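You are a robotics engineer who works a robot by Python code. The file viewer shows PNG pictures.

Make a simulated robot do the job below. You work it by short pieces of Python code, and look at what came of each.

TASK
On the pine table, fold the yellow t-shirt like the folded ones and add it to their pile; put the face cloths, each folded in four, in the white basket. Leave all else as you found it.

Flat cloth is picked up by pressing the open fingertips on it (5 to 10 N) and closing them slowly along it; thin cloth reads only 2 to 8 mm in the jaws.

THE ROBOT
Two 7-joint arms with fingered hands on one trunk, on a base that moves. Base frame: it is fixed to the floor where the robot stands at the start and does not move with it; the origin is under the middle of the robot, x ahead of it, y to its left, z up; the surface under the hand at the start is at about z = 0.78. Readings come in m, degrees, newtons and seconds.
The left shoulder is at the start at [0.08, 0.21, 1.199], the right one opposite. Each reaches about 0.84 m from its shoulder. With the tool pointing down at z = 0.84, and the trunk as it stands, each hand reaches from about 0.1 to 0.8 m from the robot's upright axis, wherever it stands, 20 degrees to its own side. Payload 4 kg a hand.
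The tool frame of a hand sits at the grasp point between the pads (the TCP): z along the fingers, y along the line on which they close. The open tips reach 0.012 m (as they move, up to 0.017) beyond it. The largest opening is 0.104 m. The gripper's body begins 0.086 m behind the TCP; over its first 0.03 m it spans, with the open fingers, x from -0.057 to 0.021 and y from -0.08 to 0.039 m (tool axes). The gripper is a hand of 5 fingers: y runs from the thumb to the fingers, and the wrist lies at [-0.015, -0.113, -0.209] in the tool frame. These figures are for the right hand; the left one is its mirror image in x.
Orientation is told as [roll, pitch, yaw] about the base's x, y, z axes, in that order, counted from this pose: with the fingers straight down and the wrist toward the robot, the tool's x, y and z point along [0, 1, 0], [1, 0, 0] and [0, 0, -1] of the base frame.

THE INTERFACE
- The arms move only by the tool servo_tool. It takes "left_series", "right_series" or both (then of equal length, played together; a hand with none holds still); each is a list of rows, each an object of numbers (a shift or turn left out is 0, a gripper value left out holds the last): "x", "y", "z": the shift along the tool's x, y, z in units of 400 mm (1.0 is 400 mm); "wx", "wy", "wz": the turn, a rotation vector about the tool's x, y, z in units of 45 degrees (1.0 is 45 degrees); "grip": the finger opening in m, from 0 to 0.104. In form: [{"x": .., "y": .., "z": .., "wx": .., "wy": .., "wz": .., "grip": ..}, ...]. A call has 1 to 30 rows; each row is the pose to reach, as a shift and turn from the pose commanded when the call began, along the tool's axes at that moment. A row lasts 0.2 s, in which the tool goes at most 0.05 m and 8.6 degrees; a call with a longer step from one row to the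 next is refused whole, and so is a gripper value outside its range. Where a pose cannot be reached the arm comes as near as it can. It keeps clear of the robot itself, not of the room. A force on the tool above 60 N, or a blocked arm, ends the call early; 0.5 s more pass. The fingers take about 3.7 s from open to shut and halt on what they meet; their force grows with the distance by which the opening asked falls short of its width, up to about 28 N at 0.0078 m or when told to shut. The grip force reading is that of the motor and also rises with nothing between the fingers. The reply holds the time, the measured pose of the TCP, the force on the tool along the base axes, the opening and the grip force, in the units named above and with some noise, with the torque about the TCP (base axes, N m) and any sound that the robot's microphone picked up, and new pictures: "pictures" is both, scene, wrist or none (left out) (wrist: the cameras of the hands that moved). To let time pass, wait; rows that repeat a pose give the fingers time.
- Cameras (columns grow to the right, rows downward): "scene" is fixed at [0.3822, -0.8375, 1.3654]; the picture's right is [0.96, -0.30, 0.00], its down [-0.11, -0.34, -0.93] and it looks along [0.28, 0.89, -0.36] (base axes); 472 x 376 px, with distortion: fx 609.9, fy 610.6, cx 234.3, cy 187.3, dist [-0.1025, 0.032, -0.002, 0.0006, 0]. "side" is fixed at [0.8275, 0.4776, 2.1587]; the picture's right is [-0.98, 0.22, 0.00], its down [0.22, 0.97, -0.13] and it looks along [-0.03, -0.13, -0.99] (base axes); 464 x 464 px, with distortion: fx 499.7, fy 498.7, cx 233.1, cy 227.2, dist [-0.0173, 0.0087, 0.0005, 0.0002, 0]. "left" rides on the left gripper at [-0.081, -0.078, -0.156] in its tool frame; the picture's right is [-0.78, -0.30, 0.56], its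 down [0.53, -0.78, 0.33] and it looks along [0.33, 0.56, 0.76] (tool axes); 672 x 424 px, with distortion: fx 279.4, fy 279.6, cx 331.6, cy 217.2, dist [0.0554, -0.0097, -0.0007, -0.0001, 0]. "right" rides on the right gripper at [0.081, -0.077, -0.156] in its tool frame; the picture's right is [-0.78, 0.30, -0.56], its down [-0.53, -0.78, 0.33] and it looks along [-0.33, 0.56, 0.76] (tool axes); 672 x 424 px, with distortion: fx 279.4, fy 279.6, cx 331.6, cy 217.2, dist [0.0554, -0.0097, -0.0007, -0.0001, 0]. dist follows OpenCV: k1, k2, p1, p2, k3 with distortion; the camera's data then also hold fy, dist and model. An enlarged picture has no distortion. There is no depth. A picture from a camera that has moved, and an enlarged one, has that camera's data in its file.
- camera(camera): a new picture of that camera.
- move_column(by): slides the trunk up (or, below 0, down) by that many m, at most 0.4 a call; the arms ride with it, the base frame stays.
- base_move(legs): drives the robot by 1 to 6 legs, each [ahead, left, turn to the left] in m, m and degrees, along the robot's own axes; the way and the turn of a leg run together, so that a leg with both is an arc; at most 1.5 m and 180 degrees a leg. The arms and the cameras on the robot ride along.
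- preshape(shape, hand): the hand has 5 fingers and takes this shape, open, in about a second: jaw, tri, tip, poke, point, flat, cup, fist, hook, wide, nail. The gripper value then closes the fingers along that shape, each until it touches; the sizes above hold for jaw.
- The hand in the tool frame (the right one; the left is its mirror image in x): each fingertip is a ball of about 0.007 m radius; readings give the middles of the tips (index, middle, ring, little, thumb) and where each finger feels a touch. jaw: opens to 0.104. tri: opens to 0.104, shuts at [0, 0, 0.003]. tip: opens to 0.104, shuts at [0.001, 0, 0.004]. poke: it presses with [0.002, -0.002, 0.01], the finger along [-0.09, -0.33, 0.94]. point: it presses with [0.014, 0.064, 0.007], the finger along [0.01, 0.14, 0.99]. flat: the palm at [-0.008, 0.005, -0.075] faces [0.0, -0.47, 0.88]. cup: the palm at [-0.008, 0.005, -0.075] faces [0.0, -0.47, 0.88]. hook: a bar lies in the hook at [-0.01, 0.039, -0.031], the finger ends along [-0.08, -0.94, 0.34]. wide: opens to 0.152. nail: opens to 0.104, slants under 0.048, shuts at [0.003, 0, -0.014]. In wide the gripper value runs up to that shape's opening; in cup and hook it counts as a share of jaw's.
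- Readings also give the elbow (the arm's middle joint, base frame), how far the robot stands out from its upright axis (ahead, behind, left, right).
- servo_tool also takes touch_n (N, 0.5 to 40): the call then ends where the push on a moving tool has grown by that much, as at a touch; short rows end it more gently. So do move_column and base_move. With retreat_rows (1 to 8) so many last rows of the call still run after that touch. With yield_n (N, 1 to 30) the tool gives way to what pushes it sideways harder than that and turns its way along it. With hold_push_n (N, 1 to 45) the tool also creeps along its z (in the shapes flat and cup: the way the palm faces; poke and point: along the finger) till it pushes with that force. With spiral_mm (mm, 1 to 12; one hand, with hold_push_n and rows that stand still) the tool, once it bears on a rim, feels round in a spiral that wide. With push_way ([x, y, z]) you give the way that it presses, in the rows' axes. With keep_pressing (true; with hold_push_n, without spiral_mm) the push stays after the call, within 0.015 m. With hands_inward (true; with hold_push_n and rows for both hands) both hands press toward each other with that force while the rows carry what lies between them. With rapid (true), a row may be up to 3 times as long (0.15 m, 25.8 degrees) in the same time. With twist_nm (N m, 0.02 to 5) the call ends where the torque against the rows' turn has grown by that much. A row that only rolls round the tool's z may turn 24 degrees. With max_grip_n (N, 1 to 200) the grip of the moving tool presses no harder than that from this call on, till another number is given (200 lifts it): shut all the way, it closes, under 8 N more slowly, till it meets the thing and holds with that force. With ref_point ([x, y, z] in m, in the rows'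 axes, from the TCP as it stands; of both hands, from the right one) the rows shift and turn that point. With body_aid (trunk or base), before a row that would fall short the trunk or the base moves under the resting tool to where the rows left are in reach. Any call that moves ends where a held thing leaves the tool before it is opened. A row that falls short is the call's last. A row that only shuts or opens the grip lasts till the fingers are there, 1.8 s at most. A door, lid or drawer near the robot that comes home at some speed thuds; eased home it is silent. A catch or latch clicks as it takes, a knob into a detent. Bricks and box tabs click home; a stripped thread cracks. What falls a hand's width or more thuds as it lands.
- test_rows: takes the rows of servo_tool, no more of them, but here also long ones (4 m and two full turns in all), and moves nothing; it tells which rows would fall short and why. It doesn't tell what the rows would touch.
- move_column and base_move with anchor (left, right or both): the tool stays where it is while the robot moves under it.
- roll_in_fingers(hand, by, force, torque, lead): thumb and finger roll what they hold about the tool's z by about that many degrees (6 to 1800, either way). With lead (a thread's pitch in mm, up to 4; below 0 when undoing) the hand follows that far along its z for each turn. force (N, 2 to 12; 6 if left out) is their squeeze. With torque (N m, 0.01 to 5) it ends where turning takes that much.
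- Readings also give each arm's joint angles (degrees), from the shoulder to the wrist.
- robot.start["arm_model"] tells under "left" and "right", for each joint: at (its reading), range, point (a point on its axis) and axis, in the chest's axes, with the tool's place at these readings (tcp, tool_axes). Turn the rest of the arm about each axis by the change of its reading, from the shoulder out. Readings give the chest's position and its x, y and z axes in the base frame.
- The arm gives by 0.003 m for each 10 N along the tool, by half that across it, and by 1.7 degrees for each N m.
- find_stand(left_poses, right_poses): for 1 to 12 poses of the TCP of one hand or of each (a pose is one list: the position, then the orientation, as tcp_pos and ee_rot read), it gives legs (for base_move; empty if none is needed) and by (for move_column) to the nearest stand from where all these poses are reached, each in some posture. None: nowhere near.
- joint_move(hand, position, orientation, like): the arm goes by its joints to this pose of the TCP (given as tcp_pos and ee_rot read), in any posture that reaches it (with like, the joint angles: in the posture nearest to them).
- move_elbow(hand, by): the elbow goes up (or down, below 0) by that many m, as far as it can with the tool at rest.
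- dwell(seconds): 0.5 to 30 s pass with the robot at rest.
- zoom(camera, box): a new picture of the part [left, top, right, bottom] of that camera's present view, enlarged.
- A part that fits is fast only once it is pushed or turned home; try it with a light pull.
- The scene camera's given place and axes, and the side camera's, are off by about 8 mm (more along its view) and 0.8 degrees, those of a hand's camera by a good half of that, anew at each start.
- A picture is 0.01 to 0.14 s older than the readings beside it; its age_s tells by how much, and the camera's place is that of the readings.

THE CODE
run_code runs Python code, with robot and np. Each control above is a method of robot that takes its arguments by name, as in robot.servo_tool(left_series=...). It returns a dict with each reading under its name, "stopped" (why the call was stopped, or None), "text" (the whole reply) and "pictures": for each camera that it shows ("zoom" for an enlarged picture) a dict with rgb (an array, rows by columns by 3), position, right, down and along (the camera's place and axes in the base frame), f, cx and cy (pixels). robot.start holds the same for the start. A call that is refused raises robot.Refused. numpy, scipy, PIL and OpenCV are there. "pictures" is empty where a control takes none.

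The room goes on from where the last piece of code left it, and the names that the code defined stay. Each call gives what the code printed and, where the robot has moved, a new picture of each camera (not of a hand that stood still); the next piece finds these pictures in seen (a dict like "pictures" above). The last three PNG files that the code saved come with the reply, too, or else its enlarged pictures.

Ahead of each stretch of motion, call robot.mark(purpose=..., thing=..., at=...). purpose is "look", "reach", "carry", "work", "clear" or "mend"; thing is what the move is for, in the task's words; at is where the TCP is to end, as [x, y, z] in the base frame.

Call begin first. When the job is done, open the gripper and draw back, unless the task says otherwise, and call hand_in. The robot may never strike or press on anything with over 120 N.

Request:
begin()

```text
The code runs in /workdir/runs/start0.
t: 0.0
left_tcp_pos: [0.4454, 0.234, 0.997]
left_ee_rot: [0.0, 0.0, 0.0]
left_wrist_force: [0.0, 0.0, 0.0]
left_wrist_torque: [0.0, 0.0, 0.0]
left_finger_gap: 0.1037
left_grasp_force: 0.0
left_shape: jaw
left_fingertips: [[-0.006, 0.0579, 0.0026], [0.0108, 0.0591, 0.0042], [0.0288, 0.0598, -0.0005], [0.0427, 0.057, -0.0185], [-0.0001, -0.0591, 0.0024]]
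left_joint angles: [62.1, 56.4, -66.0, 122.7, 43.4, -97.4, 36.6]
left_elbow: [0.179, 0.435, 1.026]
right_tcp_pos: [0.4749, -0.0917, 0.9074]
right_ee_rot: [0.0, 0.1, -0.1]
right_wrist_force: [0.0, 0.0, 0.0]
right_wrist_torque: [0.0, 0.0, 0.0]
right_finger_gap: 0.1037
right_grasp_force: 0.0
right_shape: jaw
right_fingertips: [[0.0058, 0.0585, 0.0029], [-0.0112, 0.059, 0.0041], [-0.0285, 0.0597, 0.0001], [-0.0435, 0.0565, -0.0189], [-0.0003, -0.0593, 0.0019]]
right_joint angles: [-16.8, 19.4, -4.0, 110.6, -11.1, -94.8, 16.6]
right_elbow: [0.158, -0.188, 0.91]
trunk travel left (down, up): [-0.574, 0.266]
robot x, y, heading: [-0.0013, -0.0011, -0.0]
stands out: [0.55, 0.27, 0.51, 0.29]
chest position: [0.0025, 0.001, 1.1992]
chest axes: [[1.0, 0.0, -0.0021], [0.0, 1.0, -0.0008], [0.0021, 0.0008, 1.0]]
at 0 s; pictures: scene, right, left, side
```

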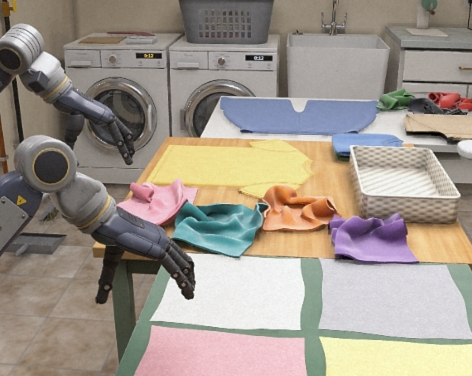

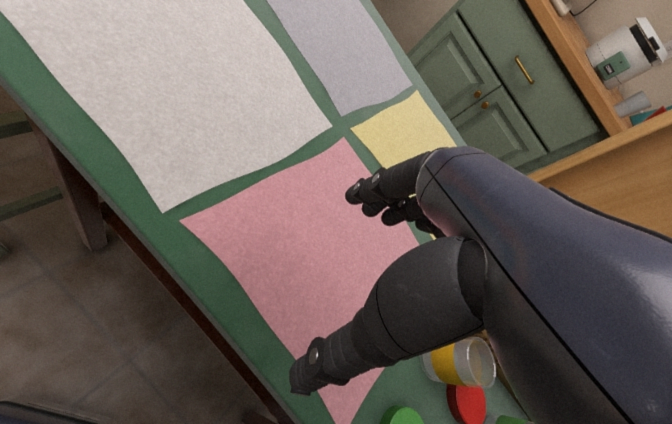

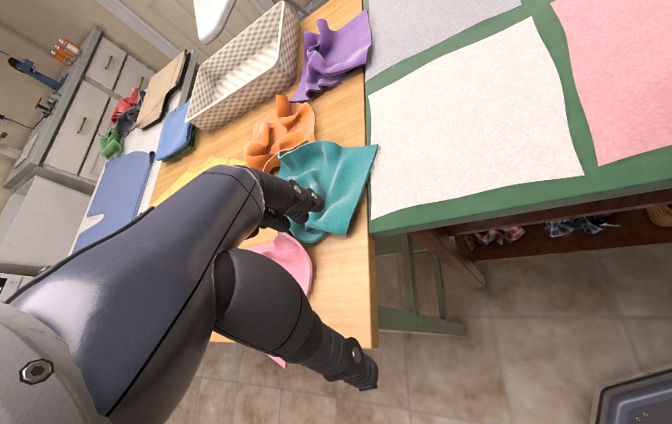

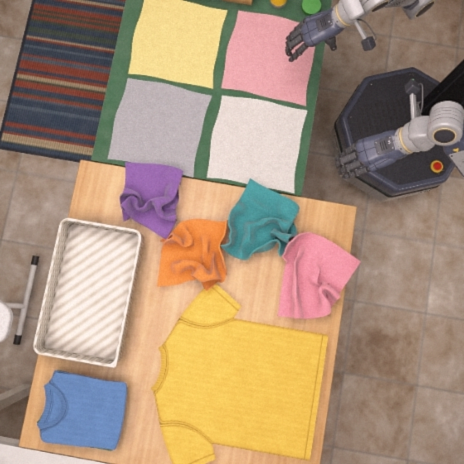

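```python
import numpy as np, cv2
from PIL import Image
def save(p,name):
    Image.fromarray(np.asarray(p['rgb']).astype(np.uint8)).save(name)
print(robot.start.keys())
for k,v in robot.start['pictures'].items():
    print(k,{a:b for a,b in v.items() if a!='rgb'})
r=robot.zoom(camera='side',box=[0,140,380,464]); save(r['pictures']['zoom'],'a.png'); print(r['text'])
print({a:b for a,b in r['pictures']['zoom'].items() if a!='rgb'}, r['pictures']['zoom']['rgb'].shape)
r=robot.zoom(camera='side',box=[100,140,370,340]); save(r['pictures']['zoom'],'b.png')
r=robot.zoom(camera='scene',box=[90,90,472,290]); save(r['pictures']['zoom'],'c.png')
print(robot.start['arm_model'])
```

```text
dict_keys(['stopped', 'text', 't', 'left_tcp_pos', 'left_ee_rot', 'left_wrist_force', 'left_wrist_torque', 'left_finger_gap', 'left_grasp_force', 'left_shape', 'left_fingertips', 'left_joint angles', 'left_elbow', 'right_tcp_pos', 'right_ee_rot', 'right_wrist_force', 'right_wrist_torque', 'right_finger_gap', 'right_grasp_force', 'right_shape', 'right_fingertips', 'right_joint angles', 'right_elbow', 'trunk travel left (down, up)', 'robot x, y, heading', 'stands out', 'chest position', 'chest axes', 'pictures', 'arm_model'])
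scene {'position': array([ 0.3822, -0.8375,  1.3654]), 'right': array([ 0.9552, -0.296 ,  0.    ]), 'down': array([-0.1064, -0.3432, -0.9332]), 'along': array([ 0.2762,  0.8914, -0.3593]), 'f': 609.9, 'cx': 234.3, 'cy': 187.3, 'fy': 610.6, 'dist': array([-0.1025,  0.032 , -0.002 ,  0.0006,  0.    ]), 'model': 'radial', 'age_s': 0.08}
right {'position': array([ 0.3971, -0.01  ,  1.0637]), 'right': array([ 0.2949, -0.7773,  0.5558]), 'down': array([-0.7783, -0.5328, -0.3321]), 'along': array([ 0.5542, -0.3347, -0.7621]), 'f': 279.4, 'cx': 331.6, 'cy': 217.2, 'fy': 279.6, 'dist': array([ 0.0554, -0.0097, -0.0007, -0.0001,  0.    ]), 'model': 'radial', 'age_s': 0.02}
left {'position': array([0.367 , 0.1528, 1.1519]), 'right': array([-0.2959, -0.7765, -0.5563]), 'down': array([-0.7764,  0.5348, -0.3334]), 'along': array([ 0.5564,  0.3334, -0.7611]), 'f': 279.4, 'cx': 331.6, 'cy': 217.2, 'fy': 279.6, 'dist': array([ 0.0554, -0.0097, -0.0007, -0.0001,  0.    ]), 'model': 'radial', 'age_s': 0.047}
side {'position': array([0.8275, 0.4776, 2.1587]), 'right': array([-0.976 ,  0.2178,  0.    ]), 'down': array([ 0.216 ,  0.9677, -0.1299]), 'along': array([-0.0283, -0.1268, -0.9915]), 'f': 499.7, 'cx': 233.1, 'cy': 227.2, 'fy': 498.7, 'dist': array([-0.0173,  0.0087,  0.0005,  0.0002,  0.    ]), 'model': 'radial', 'age_s': 0.067}
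1.21 times; it has an f, cx and cy of its own
{'position': array([0.8275, 0.4776, 2.1587]), 'right': array([-0.976 ,  0.2178,  0.    ]), 'down': array([ 0.216 ,  0.9677, -0.1299]), 'along': array([-0.0283, -0.1268, -0.9915]), 'f': 607.1, 'cx': 284.7, 'cy': 173.1, 'age_s': 0.067} (464, 464, 3)
{'left': {'at': [62.07, 56.39, -66.03, 122.73, 43.35, -97.45, 36.56], 'range': [[-107.0, 107.0], [-66.0, 124.0], [-147.0, 147.0], [2.0, 147.0], [-164.0, 164.0], [-115.0, 115.0], [-172.0, 172.0]], 'point': [[0.0773, 0.209, 0.0704], [0.0774, 0.209, 0.0004], [0.1127, 0.2753, -0.0493], [0.1766, 0.4345, -0.172], [0.2135, 0.3679, -0.1103], [0.3268, 0.2473, 0.009], [0.3692, 0.2473, -0.0468]], 'axis': [[-0.0021, -0.0008, 1.0], [0.8836, -0.4683, 0.0015], [-0.3912, -0.7363, 0.5521], [0.1236, -0.6365, -0.7613], [-0.5557, 0.5912, -0.5846], [-0.4745, -0.8029, -0.3609], [-0.6049, -0.0005, 0.7963]], 'slides': [False, False, False, False, False, False, False], 'tcp': [0.4411, 0.2324, -0.1998], 'tool_axes': [[0.0002, 1.0, 0.0008], [1.0, -0.0002, 0.0039], [0.0039, 0.0008, -1.0]]}, 'right': {'at': [-16.76, 19.41, -3.96, 110.61, -11.14, -94.82, 16.61], 'range': [[-107.0, 107.0], [-66.0, 124.0], [-147.0, 147.0], [2.0, 147.0], [-164.0, 164.0], [-115.0, 115.0], [-172.0, 172.0]], 'point': [[0.0773, -0.211, 0.0701], [0.0774, -0.211, 0.0001], [0.1063, -0.2023, -0.0847], [0.1559, -0.1887, -0.2893], [0.212, -0.1659, -0.2122], [0.3571, -0.1084, -0.0808], [0.3993, -0.1084, -0.1366]], 'axis': [[0.0021, 0.0008, -1.0], [0.2884, -0.9575, -0.0002], [0.3202, 0.0966, -0.9424], [0.35, -0.9365, 0.023], [0.7113, 0.2817, 0.644], [0.2257, -0.9592, 0.1703], [0.6036, 0.0005, -0.7973]], 'slides': [False, False, False, False, False, False, False], 'tcp': [0.4711, -0.0932, -0.2898], 'tool_axes': [[0.0023, 1.0, 0.0024], [1.0, -0.0023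, 0.0022], [0.0022, 0.0023, -1.0]]}}
at 0 s; pictures: a.png, b.png, c.png
```

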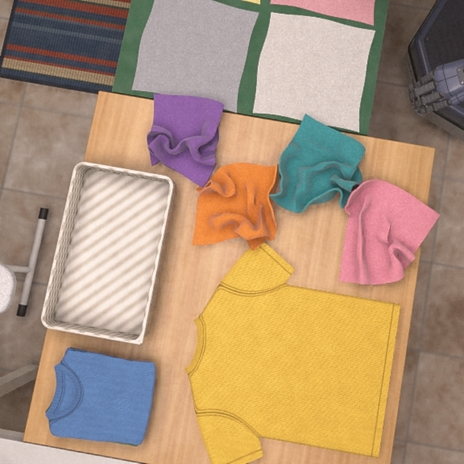

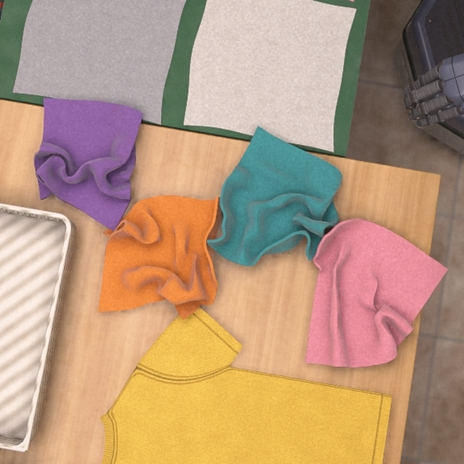

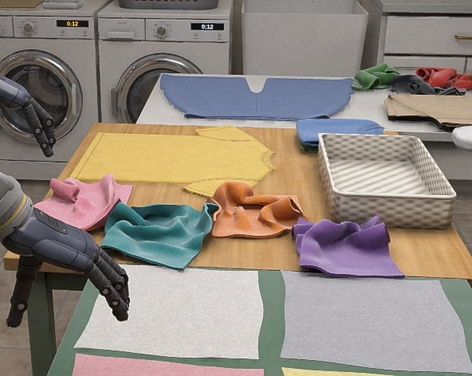

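```python
def zm(cam,box,name=None,scale=2):
    p=robot.zoom(camera=cam,box=box)['pictures']['zoom']
    if name:
        im=Image.fromarray(np.asarray(p['rgb']).astype(np.uint8))
        im=im.resize((im.width*scale,im.height*scale),Image.BICUBIC); im.save(name)
    return p
pp1=zm('side',[25,355,135,464],'a.png')
pp2=zm('scene',[320,115,420,180],'b.png')
pp3=zm('left',[135,80,225,180],'c.png')
```

```text
at 0 s; pictures: a.png, b.png, c.png
```

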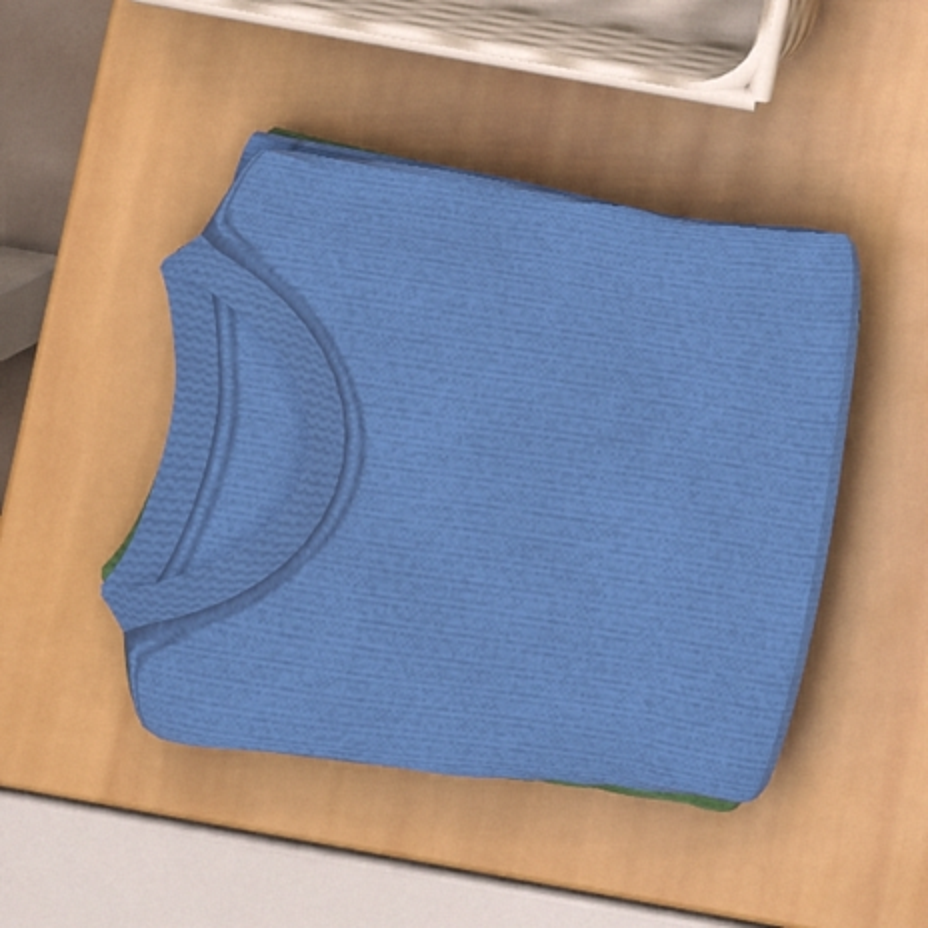

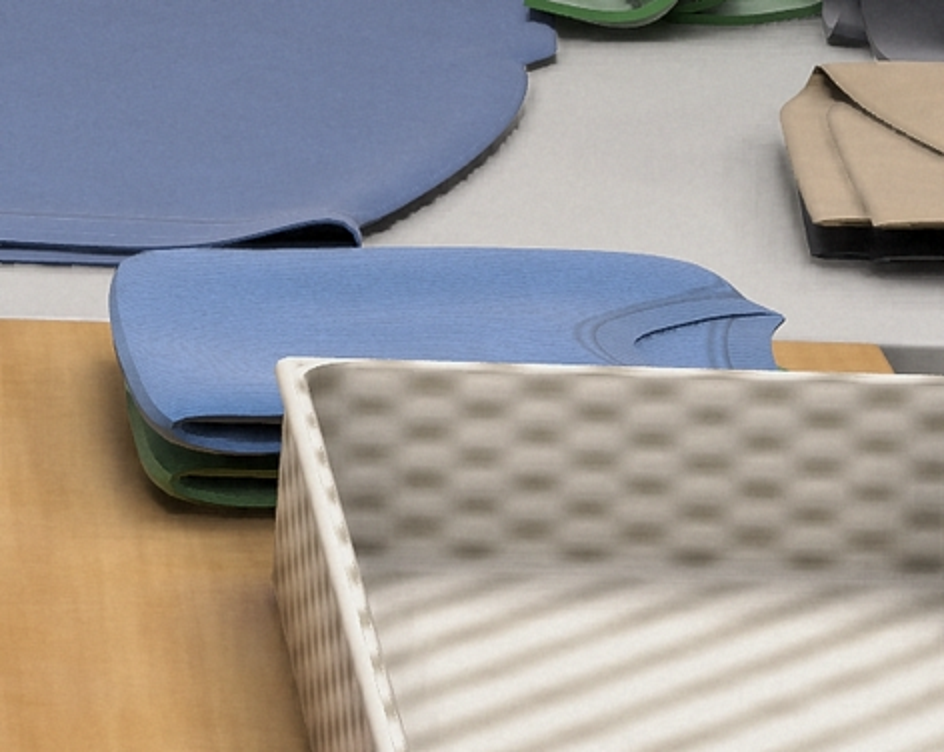

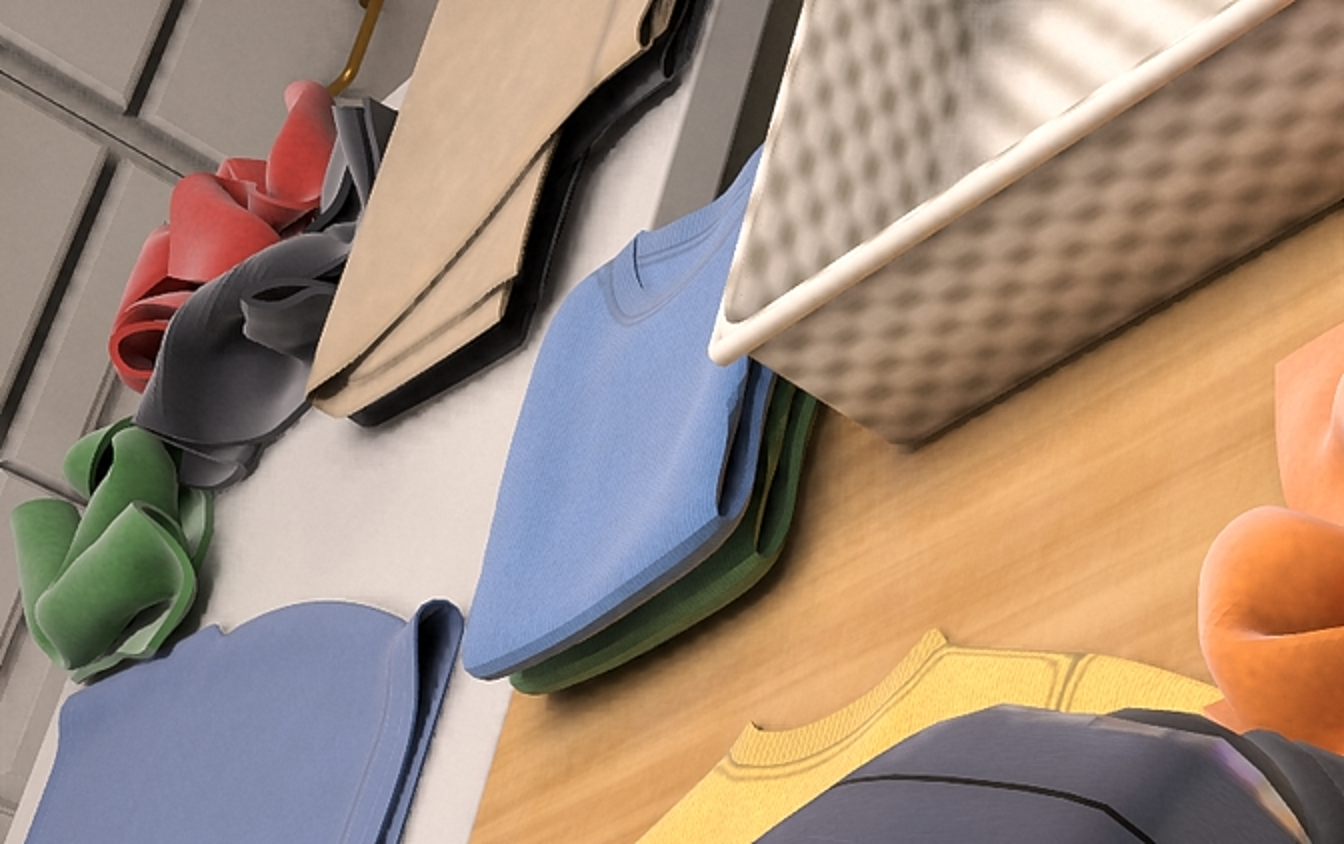

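```python
def Kd(p):
    K=np.array([[p['f'],0,p['cx']],[0,p.get('fy',p['f']),p['cy']],[0,0,1.]])
    d=np.array(p.get('dist',np.zeros(5)),float)
    return K,d
def Rc(p): return np.array([p['right'],p['down'],p['along']],float)
def proj(p,X):
    X=np.atleast_2d(np.asarray(X,float)); c=(X-p['position'])@Rc(p).T
    K,d=Kd(p); x=c[:,0]/c[:,2]; y=c[:,1]/c[:,2]; r2=x*x+y*y
    rad=1+d[0]*r2+d[1]*r2**2+d[4]*r2**3
    xd=x*rad+2*d[2]*x*y+d[3]*(r2+2*x*x); yd=y*rad+d[2]*(r2+2*y*y)+2*d[3]*x*y
    uv=np.stack([K[0,0]*xd+K[0,2],K[1,1]*yd+K[1,2]],1)
    uv[(c[:,2]<=0)|(r2>3.5)]=-1e4
    return uv
def ray(p,uv):
    K,d=Kd(p); u=cv2.undistortPoints(np.array(uv,float).reshape(-1,1,2),K,d).reshape(-1,2)
    v=np.c_[u,np.ones(len(u))]@Rc(p); return v/np.linalg.norm(v,axis=1)[:,None]
def onz(p,uv,z):
    v=ray(p,uv); t=(z-p['position'][2])/v[:,2]; return p['position']+v*t[:,None]
def tri(obs):
    A=np.zeros((3,3));b=np.zeros(3)
    for p,uv in obs:
        v=ray(p,[uv])[0]; M=np.eye(3)-np.outer(v,v); A+=M;b+=M@p['position']
    X=np.linalg.solve(A,b)
    return X,[np.round(np.linalg.norm(np.cross(X-p['position'],ray(p,[uv])[0])),4) for p,uv in obs]
def ortho(p,xr,yr,z,res=0.001,name=None,grid=0.05):
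    # up = +x, left = +y
    xs=np.arange(xr[1],xr[0],-res); ys=np.arange(yr[1],yr[0],-res)
    Y,X=np.meshgrid(ys,xs); uv=proj(p,np.c_[X.ravel(),Y.ravel(),np.full(X.size,z)])
    im=cv2.remap(np.asarray(p['rgb']).astype(np.uint8),uv[:,0].reshape(X.shape).astype(np.float32),uv[:,1].reshape(X.shape).astype(np.float32),cv2.INTER_CUBIC)
    raw=im.copy()
    if grid:
        ov=im.copy()
        for x in np.arange(np.ceil(xr[0]/grid)*grid,xr[1],grid):
            r=int(round((xr[1]-x)/res)); cv2.line(ov,(0,r),(im.shape[1],r),(0,0,0),1)
        for y in np.arange(np.ceil(yr[0]/grid)*grid,yr[1],grid):
            c=int(round((yr[1]-y)/res)); cv2.line(ov,(c,0),(c,im.shape[0]),(0,0,0),1)
        im=cv2.addWeighted(ov,0.25,im,0.75,0)
        for x in np.arange(np.ceil(xr[0]/grid)*grid,xr[1],grid):
            r=int(round((xr[1]-x)/res)); cv2.putText(im,'%.2f'%x,(2,r-2),0,0.4,(0,0,160),1,cv2.LINE_AA)
        for y in np.arange(np.ceil(yr[0]/grid)*grid,yr[1],grid):
            c=int(round((yr[1]-y)/res)); cv2.putText(im,'%.2f'%y,(c+2,12),0,0.4,(0,0,160),1,cv2.LINE_AA)
    if name: Image.fromarray(im).save(name)
    return im if not name else raw
S0=robot.start['pictures']
ortho(S0['side'],(0.35,1.45),(0.0,1.1),0.78,name='a.png');
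ortho(S0['scene'],(0.35,1.45),(0.0,1.1),0.78,name='b.png');
ortho(S0['left'],(0.35,1.45),(0.0,1.1),0.78,name='c.png');
```

```text
at 0 s; pictures: a.png, b.png, c.png
```

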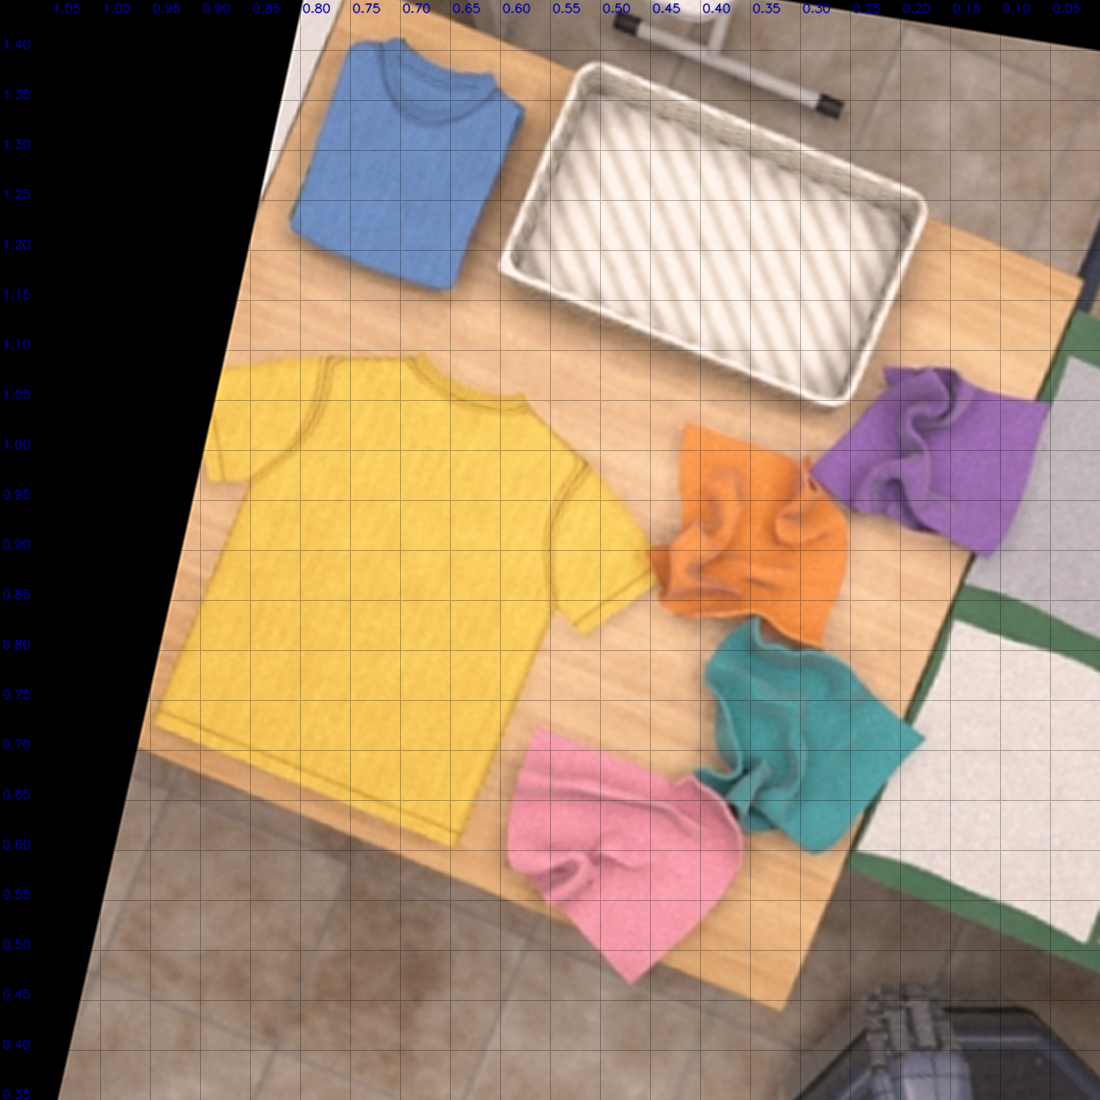

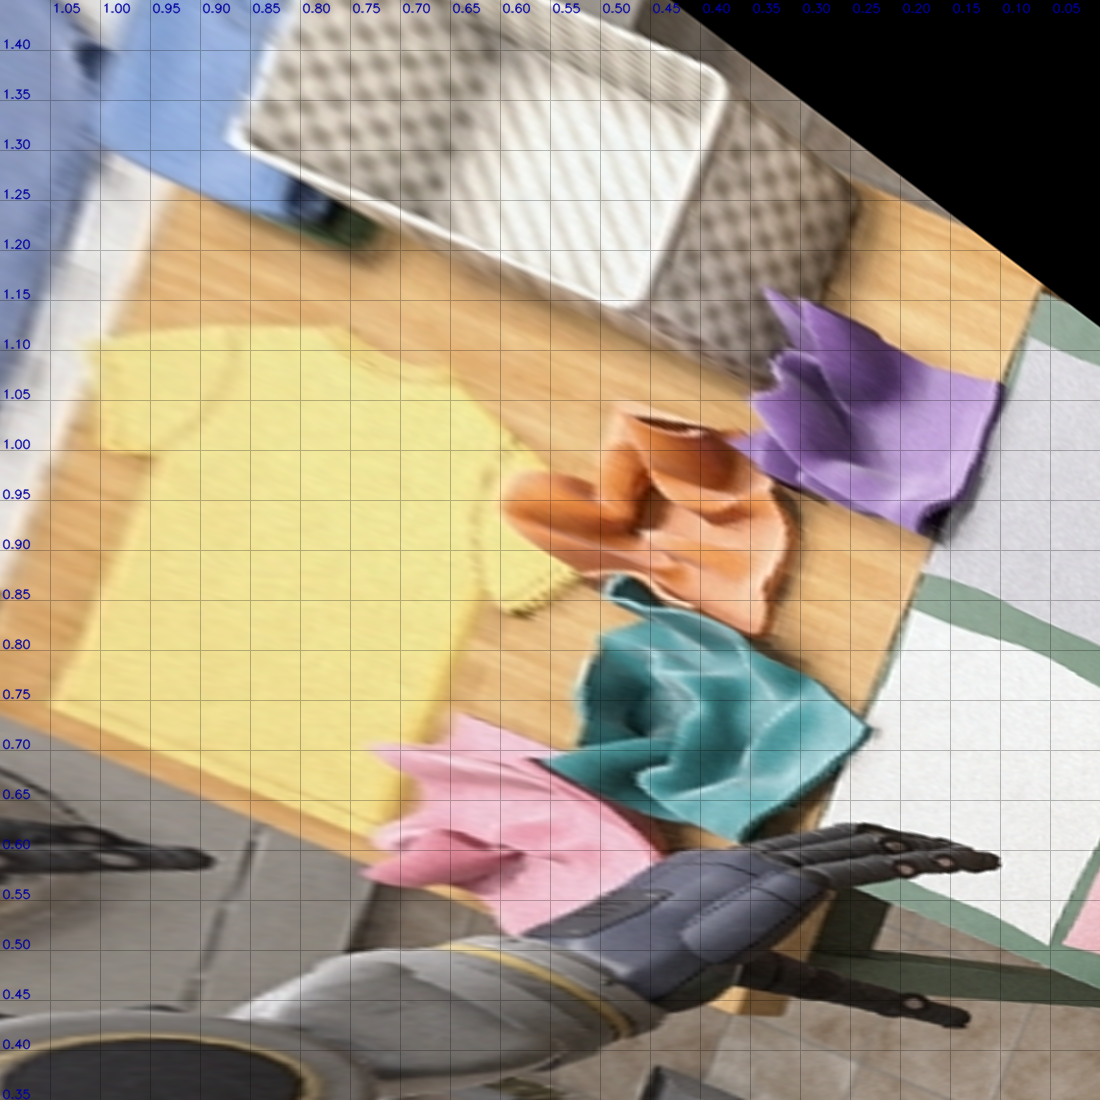

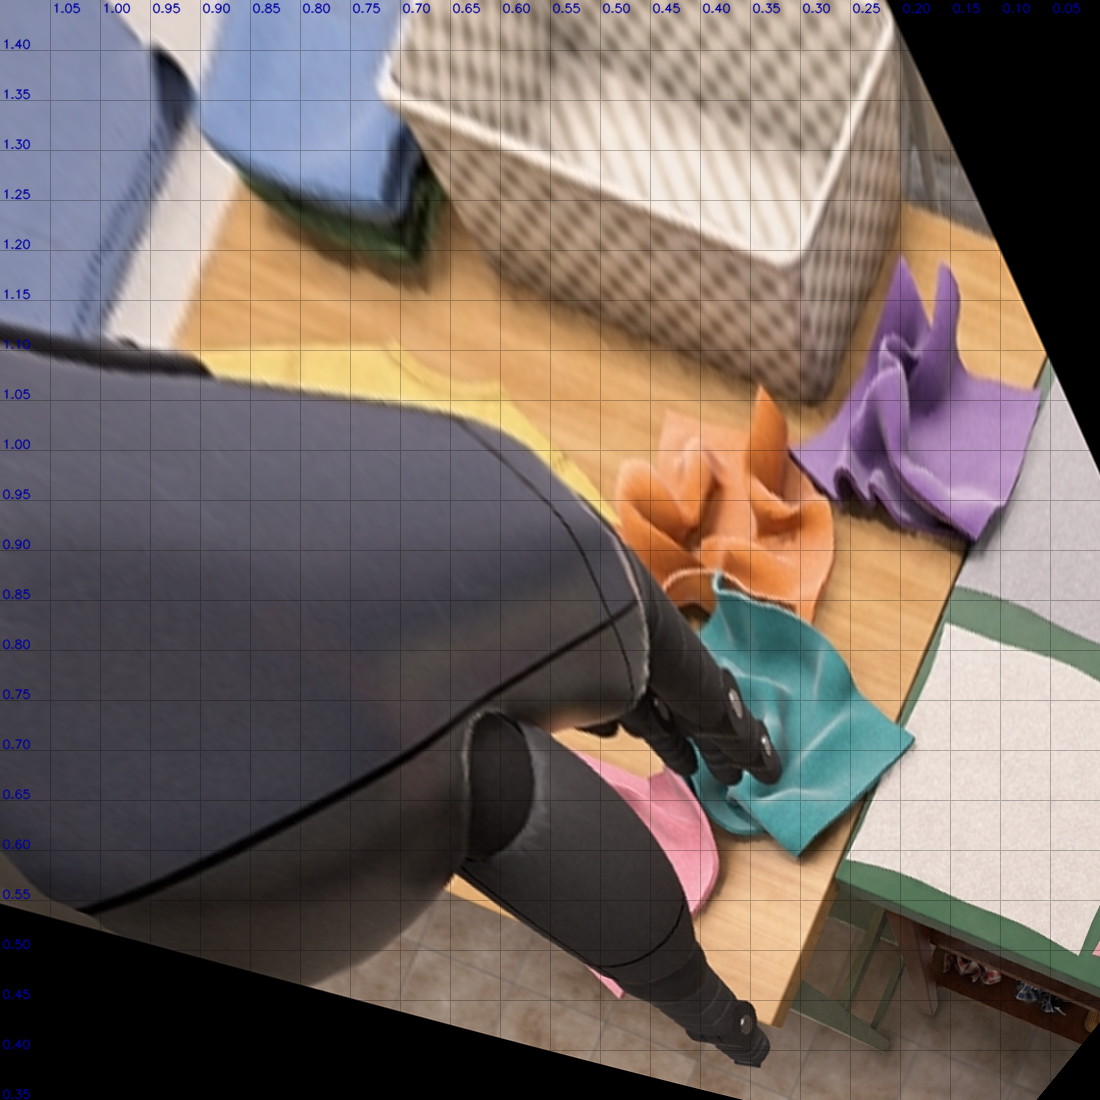

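```python
z1=zm('left',[330,200,672,424],'a.png')
z2=zm('scene',[0,150,240,376],'b.png')
z3=zm('side',[280,0,464,220],'c.png')
```

```text
at 0 s; pictures: a.png, b.png, c.png
```

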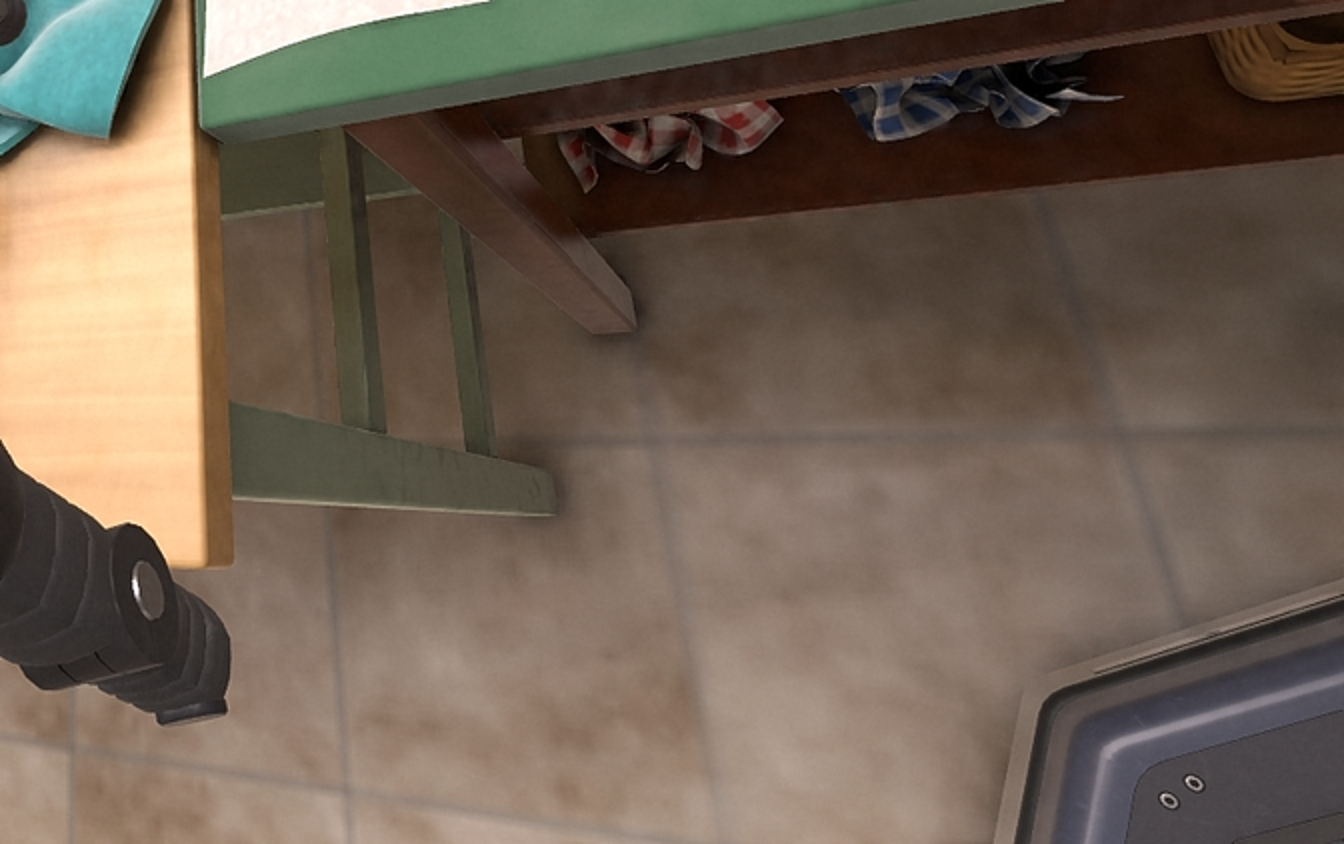

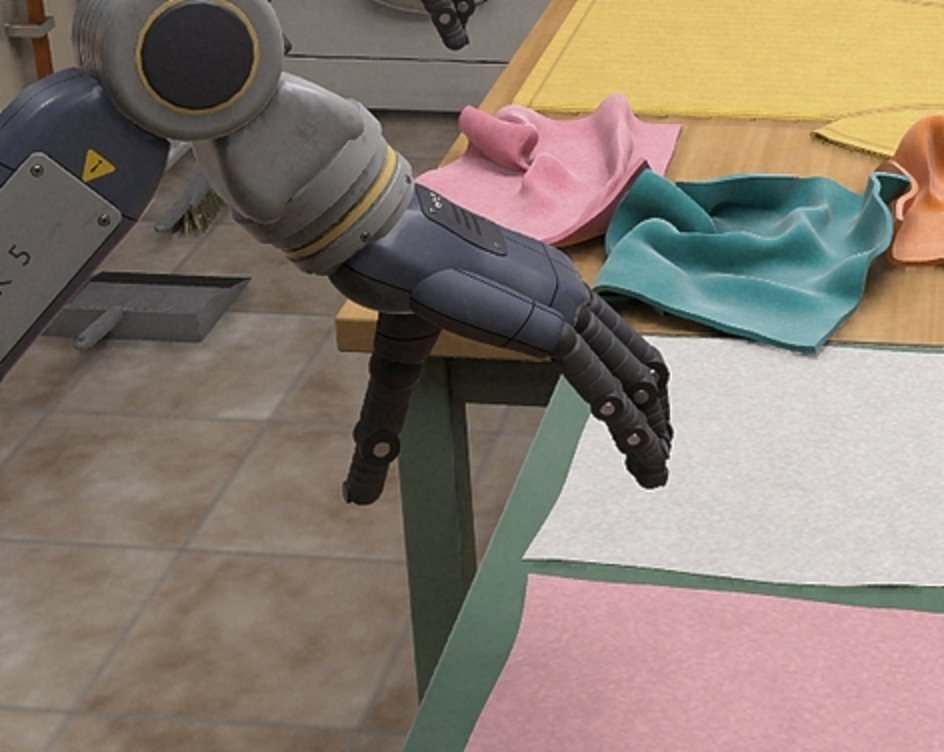

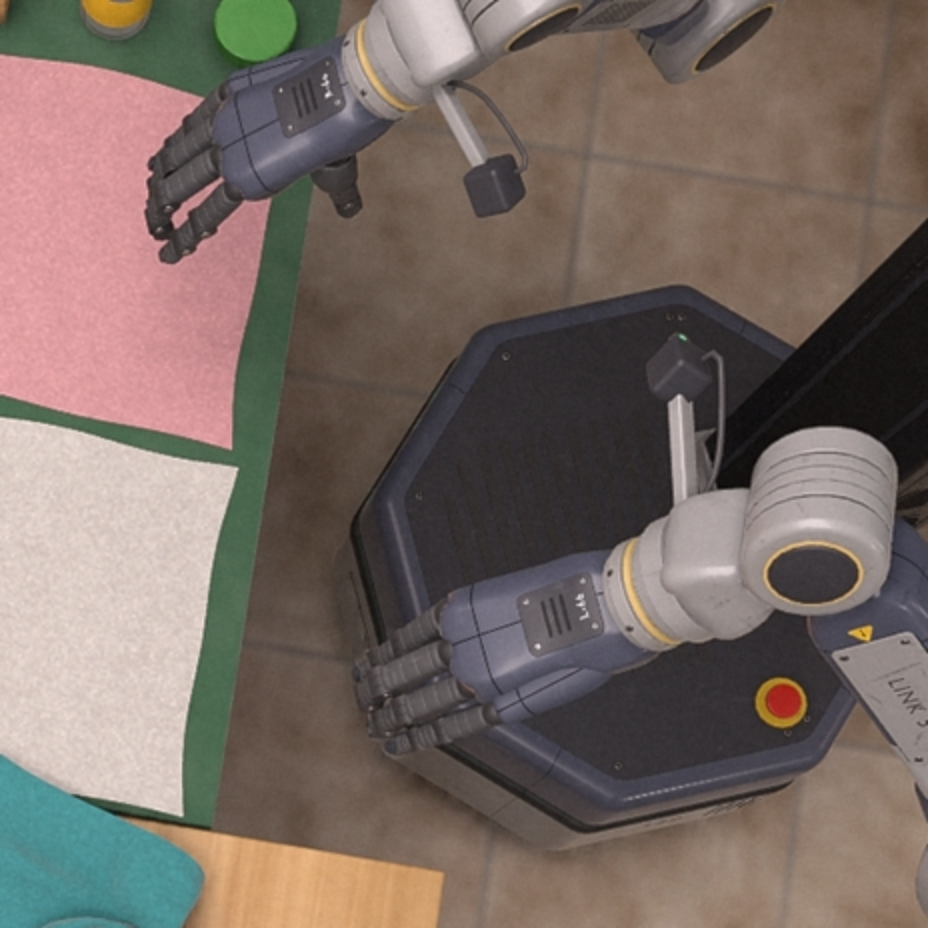

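```python
def to_main(pz,uv,pm):
    v=ray(pz,[uv])[0]; return proj(pm,pz['position']+v)[0]
def tiles(items,name,half=12,ncol=6,T=240):
    # items: (label,cam,pmain,uv) ; returns list of (pz, crop origin, scale)
    out=[];ims=[]
    for lab,cam,pm,uv in items:
        H,W=pm['rgb'].shape[:2]
        hw=W/12; hh=H/12
        cx=min(max(uv[0],hw),W-hw); cy=min(max(uv[1],hh),H-hh)
        pz=robot.zoom(camera=cam,box=[int(cx-hw),int(cy-hh),int(cx+hw),int(cy+hh)])['pictures']['zoom']
        v=ray(pm,[uv])[0]; c=proj(pz,pm['position']+v)[0]
        s=T/(2*half*pz['f']/pm['f'])
        M=np.array([[s,0,T/2-s*c[0]],[0,s,T/2-s*c[1]]])
        im=cv2.warpAffine(np.asarray(pz['rgb']).astype(np.uint8),M,(T,T),flags=cv2.INTER_CUBIC)
        for k in range(0,T,20):
            cv2.line(im,(k,0),(k,4),(255,0,0),1);cv2.line(im,(0,k),(4,k),(255,0,0),1)
        cv2.drawMarker(im,(T//2,T//2),(255,0,0),cv2.MARKER_CROSS,10,1)
        cv2.putText(im,'%d %s'%(len(ims),lab),(8,20),0,0.5,(0,0,255),1,cv2.LINE_AA)
        ims.append(im); out.append((pz,c,s,pm,T))
    while len(ims)%ncol: ims.append(np.zeros((T,T,3),np.uint8))
    Image.fromarray(np.vstack([np.hstack(ims[i:i+ncol]) for i in range(0,len(ims),ncol)])).save(name)
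    return out
pts={'pineNR':{'side':(356,207),'scene':(93,247),'left':(372,349)},
'whiteNL':{'side':(294,193),'left':(371,220)},
'whiteNR':{'side':(307,110),'scene':(150,321),'left':(585,176),'right':(163,212)},
'whiteFR':{'side':(222,96),'scene':(300,331),'left':(532,16),'right':(333,125)},
'pinkNL':{'side':(306,105),'scene':(152,325),'left':(598,167),'right':(180,219)},
'pinkFL':{'side':(223,88),'scene':(305,337),'right':(344,138)},
'greyNR':{'side':(212,94),'scene':(318,329),'right':(342,116)},
'tealC':{'side':(250,179),'scene':(239,256),'left':(378,145)},
'collarR':{'side':(162,347),'scene':(308,168),'left':(222,158)},
'hemR':{'side':(328,337),'scene':(145,183)},
'hemL':{'side':(309,459),'scene':(169,145)},
'pineFR':{'side':(79,160)},
}
items=[(k+' '+c,c,S0[c],uv) for k,d in pts.items() for c,uv in d.items()]
TL=tiles(items,'a.png')
```

```text
at 0 s; pictures: a.png
```

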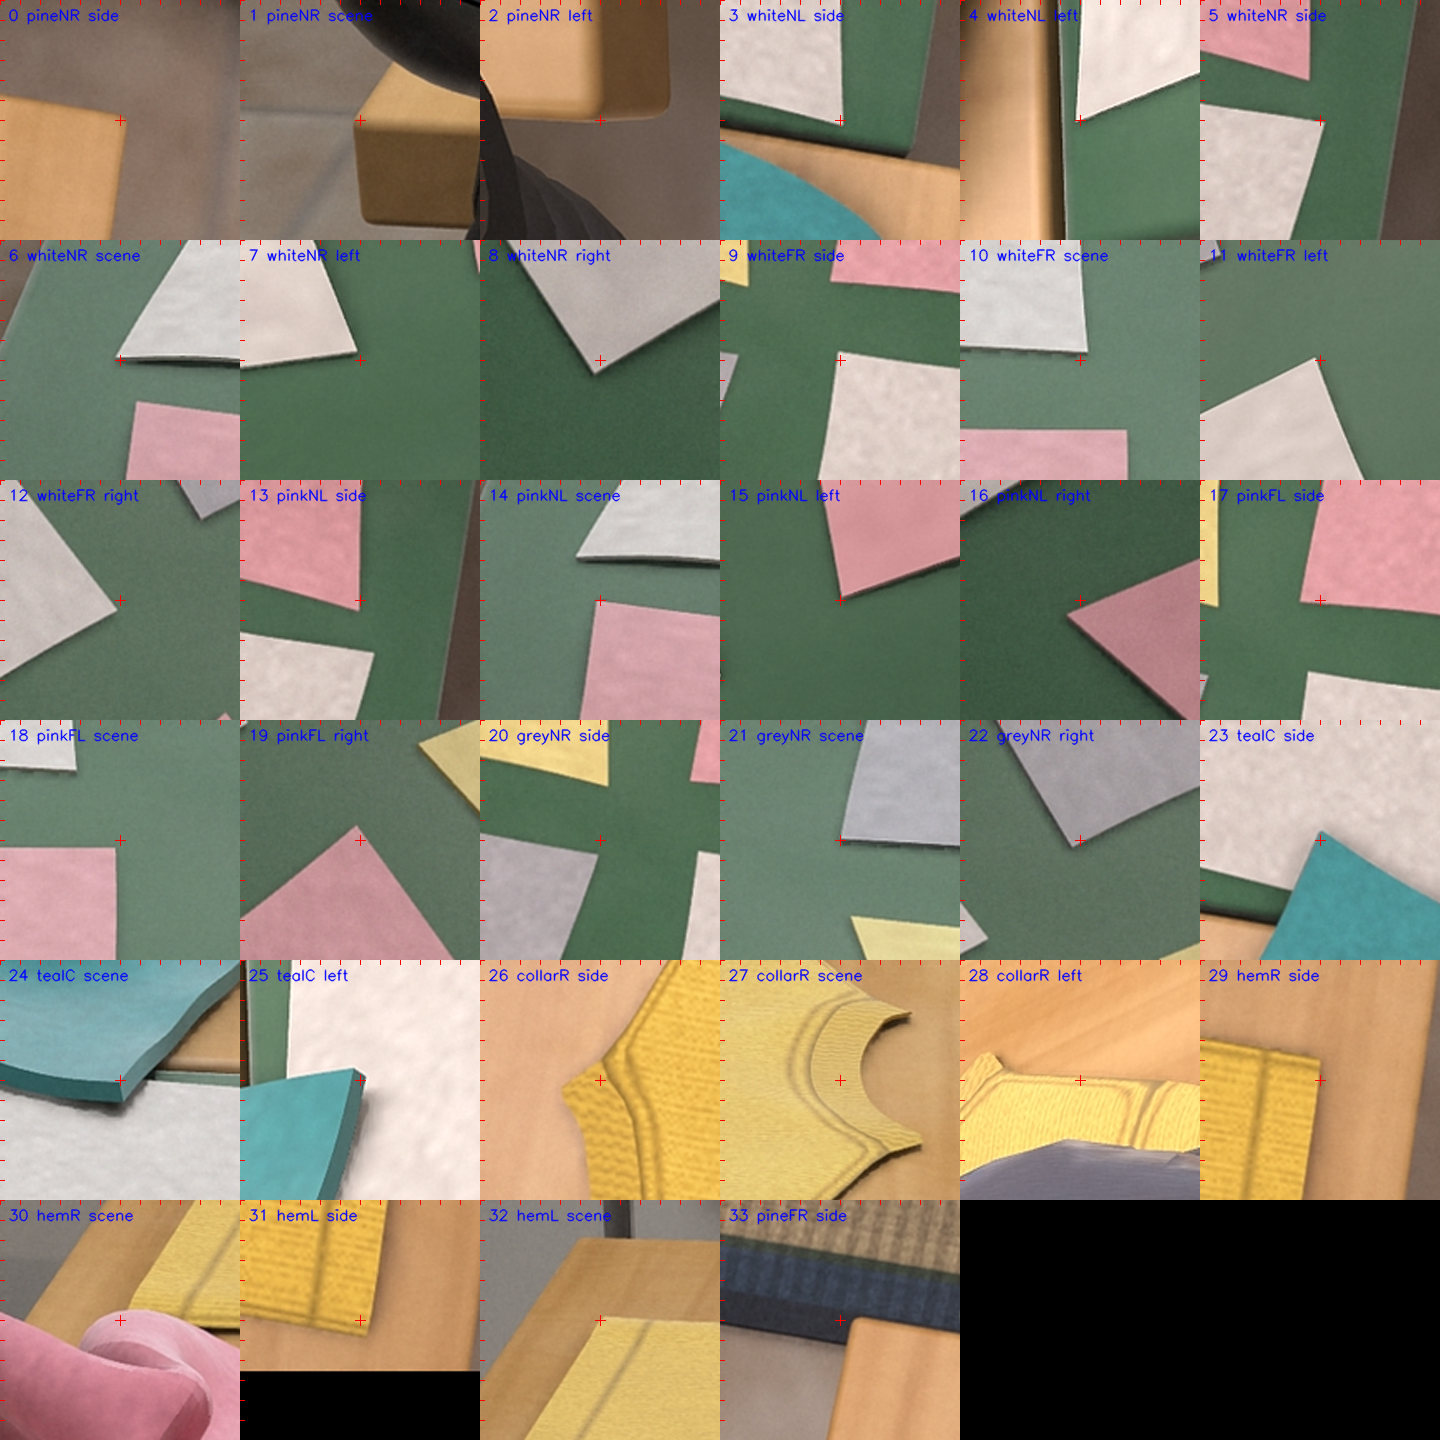

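```python
from scipy.spatial.transform import Rotation as Rot
R0=np.array([[0,1,0],[1,0,0],[0,0,-1.]]).T
def Rtool(rpy): return Rot.from_euler('xyz',rpy,degrees=True).as_matrix()@R0
def tips(r,h): return np.array(r[h+'_tcp_pos'])+np.array(r[h+'_fingertips'])@Rtool(r[h+'_ee_rot']).T
def tile_uv(TL,i,xy,ncol=6):
    pz,c,s,pm,T=TL[i]; x=xy[0]-(i%ncol)*T; y=xy[1]-(i//ncol)*T
    return to_main(pz,[c[0]+(x-T/2)/s,c[1]+(y-T/2)/s],pm)
picks={0:(126,116),1:(353,124),2:(604,121),3:(843,125),4:(1077,122),5:(1324,123),6:(116,356),7:(357,351),8:(595,373),9:(839,352),10:(1088,351),11:(1316,357),12:(117,610),13:(359,610),14:(597,600),15:(842,596),16:(1067,615),17:(1300,601),18:(116,848),19:(357,826),20:(598,856),21:(840,839),22:(1073,846),23:(1321,831),24:(122,1087),25:(354,1069),26:(561,1088),27:(921,1144),28:(990,1052),31:(367,1335),32:(603,1318)}
OBS=[]  # (point name, cam, picture meta, uv)
meta=lambda p:{k:v for k,v in p.items() if k!='rgb'}
for i,xy in picks.items():
    OBS.append((items[i][0].split()[0],items[i][1],meta(items[i][2]),tile_uv(TL,i,xy)))
st=robot.start
TR=tips(st,'right');TLf=tips(st,'left')
KNOWN={'Rth':TR[4],'Rix':TR[0],'Lth':TLf[4],'Lix':TLf[0]}
items2=[]
for k,cams in {'Rth':['side','scene','right'],'Rix':['side','scene','right'],'Lth':['left','scene'],'Lix':['side','scene','left']}.items():
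    for c in cams: items2.append((k+' '+c,c,S0[c],proj(S0[c],KNOWN[k])[0]))
TL2=tiles(items2,'a.png',half=22)
```

```text
at 0 s; pictures: a.png
```

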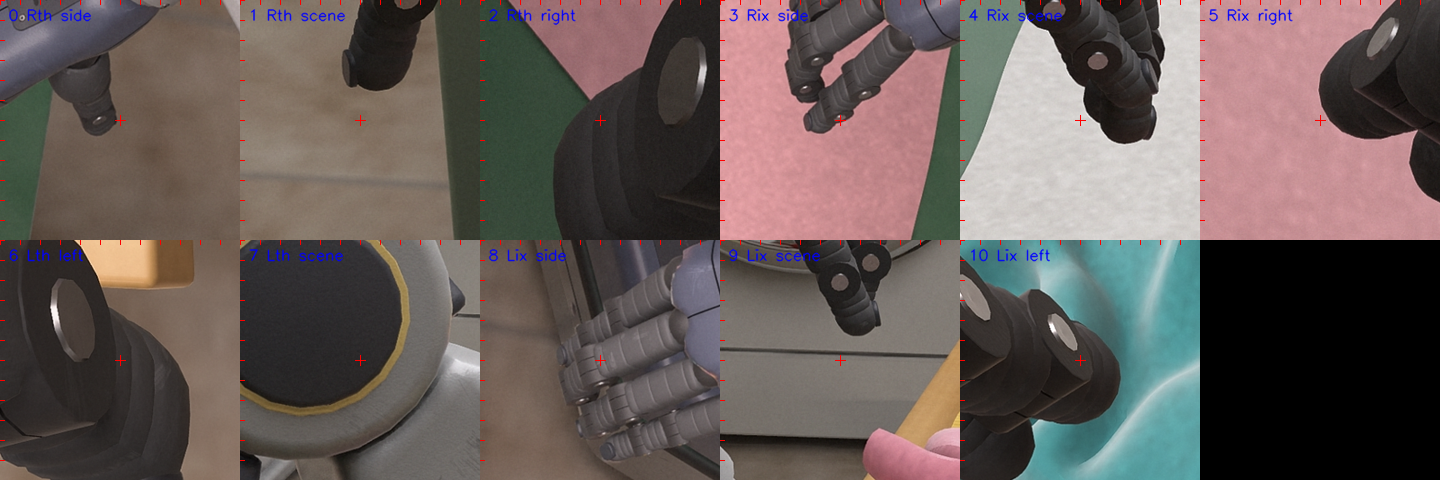

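```python
from scipy.optimize import least_squares
for i,xy in {0:(99,121),1:(377,66),3:(817,121),5:(1368,88),10:(1072,372),9:(857,315)}.items():
    OBS.append((items2[i][0].split()[0],items2[i][1],meta(items2[i][2]),tile_uv(TL2,i,xy)))
CAMS=['scene','side','left','right']
COR={c:np.zeros(6) for c in CAMS}
def fix(p,cam,cor=None):
    k=COR[cam] if cor is None else cor
    R=Rc(p); q=dict(p); q['position']=np.array(p['position'])+k[3:]@R
    R2=Rot.from_rotvec(k[:3]).as_matrix()@R
    q['right'],q['down'],q['along']=R2; return q
ZPRI={}
def bundle(verbose=True):
    names=sorted({o[0] for o in OBS if o[0] not in KNOWN})
    X0=[onz(*[(o[2],[o[3]]) for o in OBS if o[0]==n][0],0.785)[0] for n in names]
    def res(x):
        r=[];P=dict(KNOWN); P.update({n:x[24+3*i:27+3*i] for i,n in enumerate(names)})
        for n,c,p,uv in OBS:
            k=x[6*CAMS.index(c):6*CAMS.index(c)+6]; q=fix(p,c,k)
            d=np.linalg.norm(P[n]-q['position'])
            sig=np.hypot(0.3,p['f']*(0.0015 if n in KNOWN else 0.0008)/d)
            r+=list((proj(q,P[n])[0]-uv)/sig)
        for i,c in enumerate(CAMS):
            s=1 if i<2 else .6
            r+=list(x[6*i:6*i+3]/np.radians(.7*s))+list(x[6*i+3:6*i+6]/(np.array([.006,.006,.012])*s))
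        g=[P[n][2] for n in names if n[:4] in('whit','pink','grey')]
        r+=list((np.array(g)-np.mean(g))/0.001)
        for n,(z,s) in ZPRI.items(): r.append((P[n][2]-z)/s)
        g=[P[n][2] for n in ('hemL','collarR')]
        r+=list((np.array(g)-P['pineNR'][2]-0.003)/0.0015)
        return np.array(r)
    s=least_squares(res,np.r_[np.zeros(24),np.ravel(X0)],x_scale=0.01)
    for i,c in enumerate(CAMS): COR[c]=s.x[6*i:6*i+6]
    P={n:s.x[24+3*i:27+3*i] for i,n in enumerate(names)}
    if verbose:
        print('cost',s.cost,len(s.fun))
        for c in CAMS: print(c,np.degrees(COR[c][:3]).round(2),COR[c][3:].round(4))
        for n in P: print(n,P[n].round(4))
        print(np.round(s.fun[:2*len(OBS)],1))
    return P
P=bundle()
sd=fix(S0['side'],'side')
FR=onz(sd,[tile_uv(TL,33,(853,1316))],P['pineNR'][2])[0]; print(FR, np.degrees(np.arctan2(*(FR-P['pineNR'])[1::-1])),np.linalg.norm(FR-P['pineNR']))
```

```text
cost 7.22179402637571 106
scene [0.62 0.15 0.18] [-0.002   0.0022 -0.0041]
side [ 0.12 -0.31 -0.01] [ 0.0017  0.0002 -0.0095]
left [ 0.02 -0.28  0.11] [ 0.0004 -0.0025  0.0032]
right [0.12 0.44 0.17] [-0.004   0.0023  0.0147]
collarR [1.0505 0.5846 0.783 ]
greyNR [ 0.7558 -0.0828  0.7833]
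hemL [0.7183 0.9593 0.7831]
pineNR [0.4263 0.3249 0.7799]
pinkFL [ 0.7249 -0.0991  0.7833]
pinkNL [0.4968 0.0077 0.783 ]
tealC [0.7031 0.1819 0.7901]
whiteFR [ 0.7272 -0.0777  0.7834]
whiteNL [0.59   0.2507 0.7831]
whiteNR [0.4956 0.0211 0.7831]
[ 0.2 -0.1 -0.4  0.2 -0.3 -0.4  0.1 -0.  -0.1 -0.1  0.2  0.3 -0.1 -0.
  0.1 -0.1  0.1 -0.  -0.2 -0.3 -0.1  0.1 -0.1  0.1 -0.   0.   0.1  0.5
 -0.  -0.2  0.2 -0.   0.2 -0.1 -0.1 -0.1 -0.   0.1 -0.1 -0.1 -0.1 -0.3
  0.2 -0.1 -0.4  0.1 -0.3  0.2 -0.2 -0.2  0.3  0.   0.  -0.1  0.2 -0.1
 -0.   0.2  0.1  0.   0.1  0.1 -0.6  0.1  0.5  0.3  0.6 -0.2 -0.2  0.5
 -0.3  0.3  0.   0.1]
[1.16248276 0.02122999 0.77994812] -22.416714849430086 0.7963744371683121
at 0 s; pictures: none, as the robot has not moved
```

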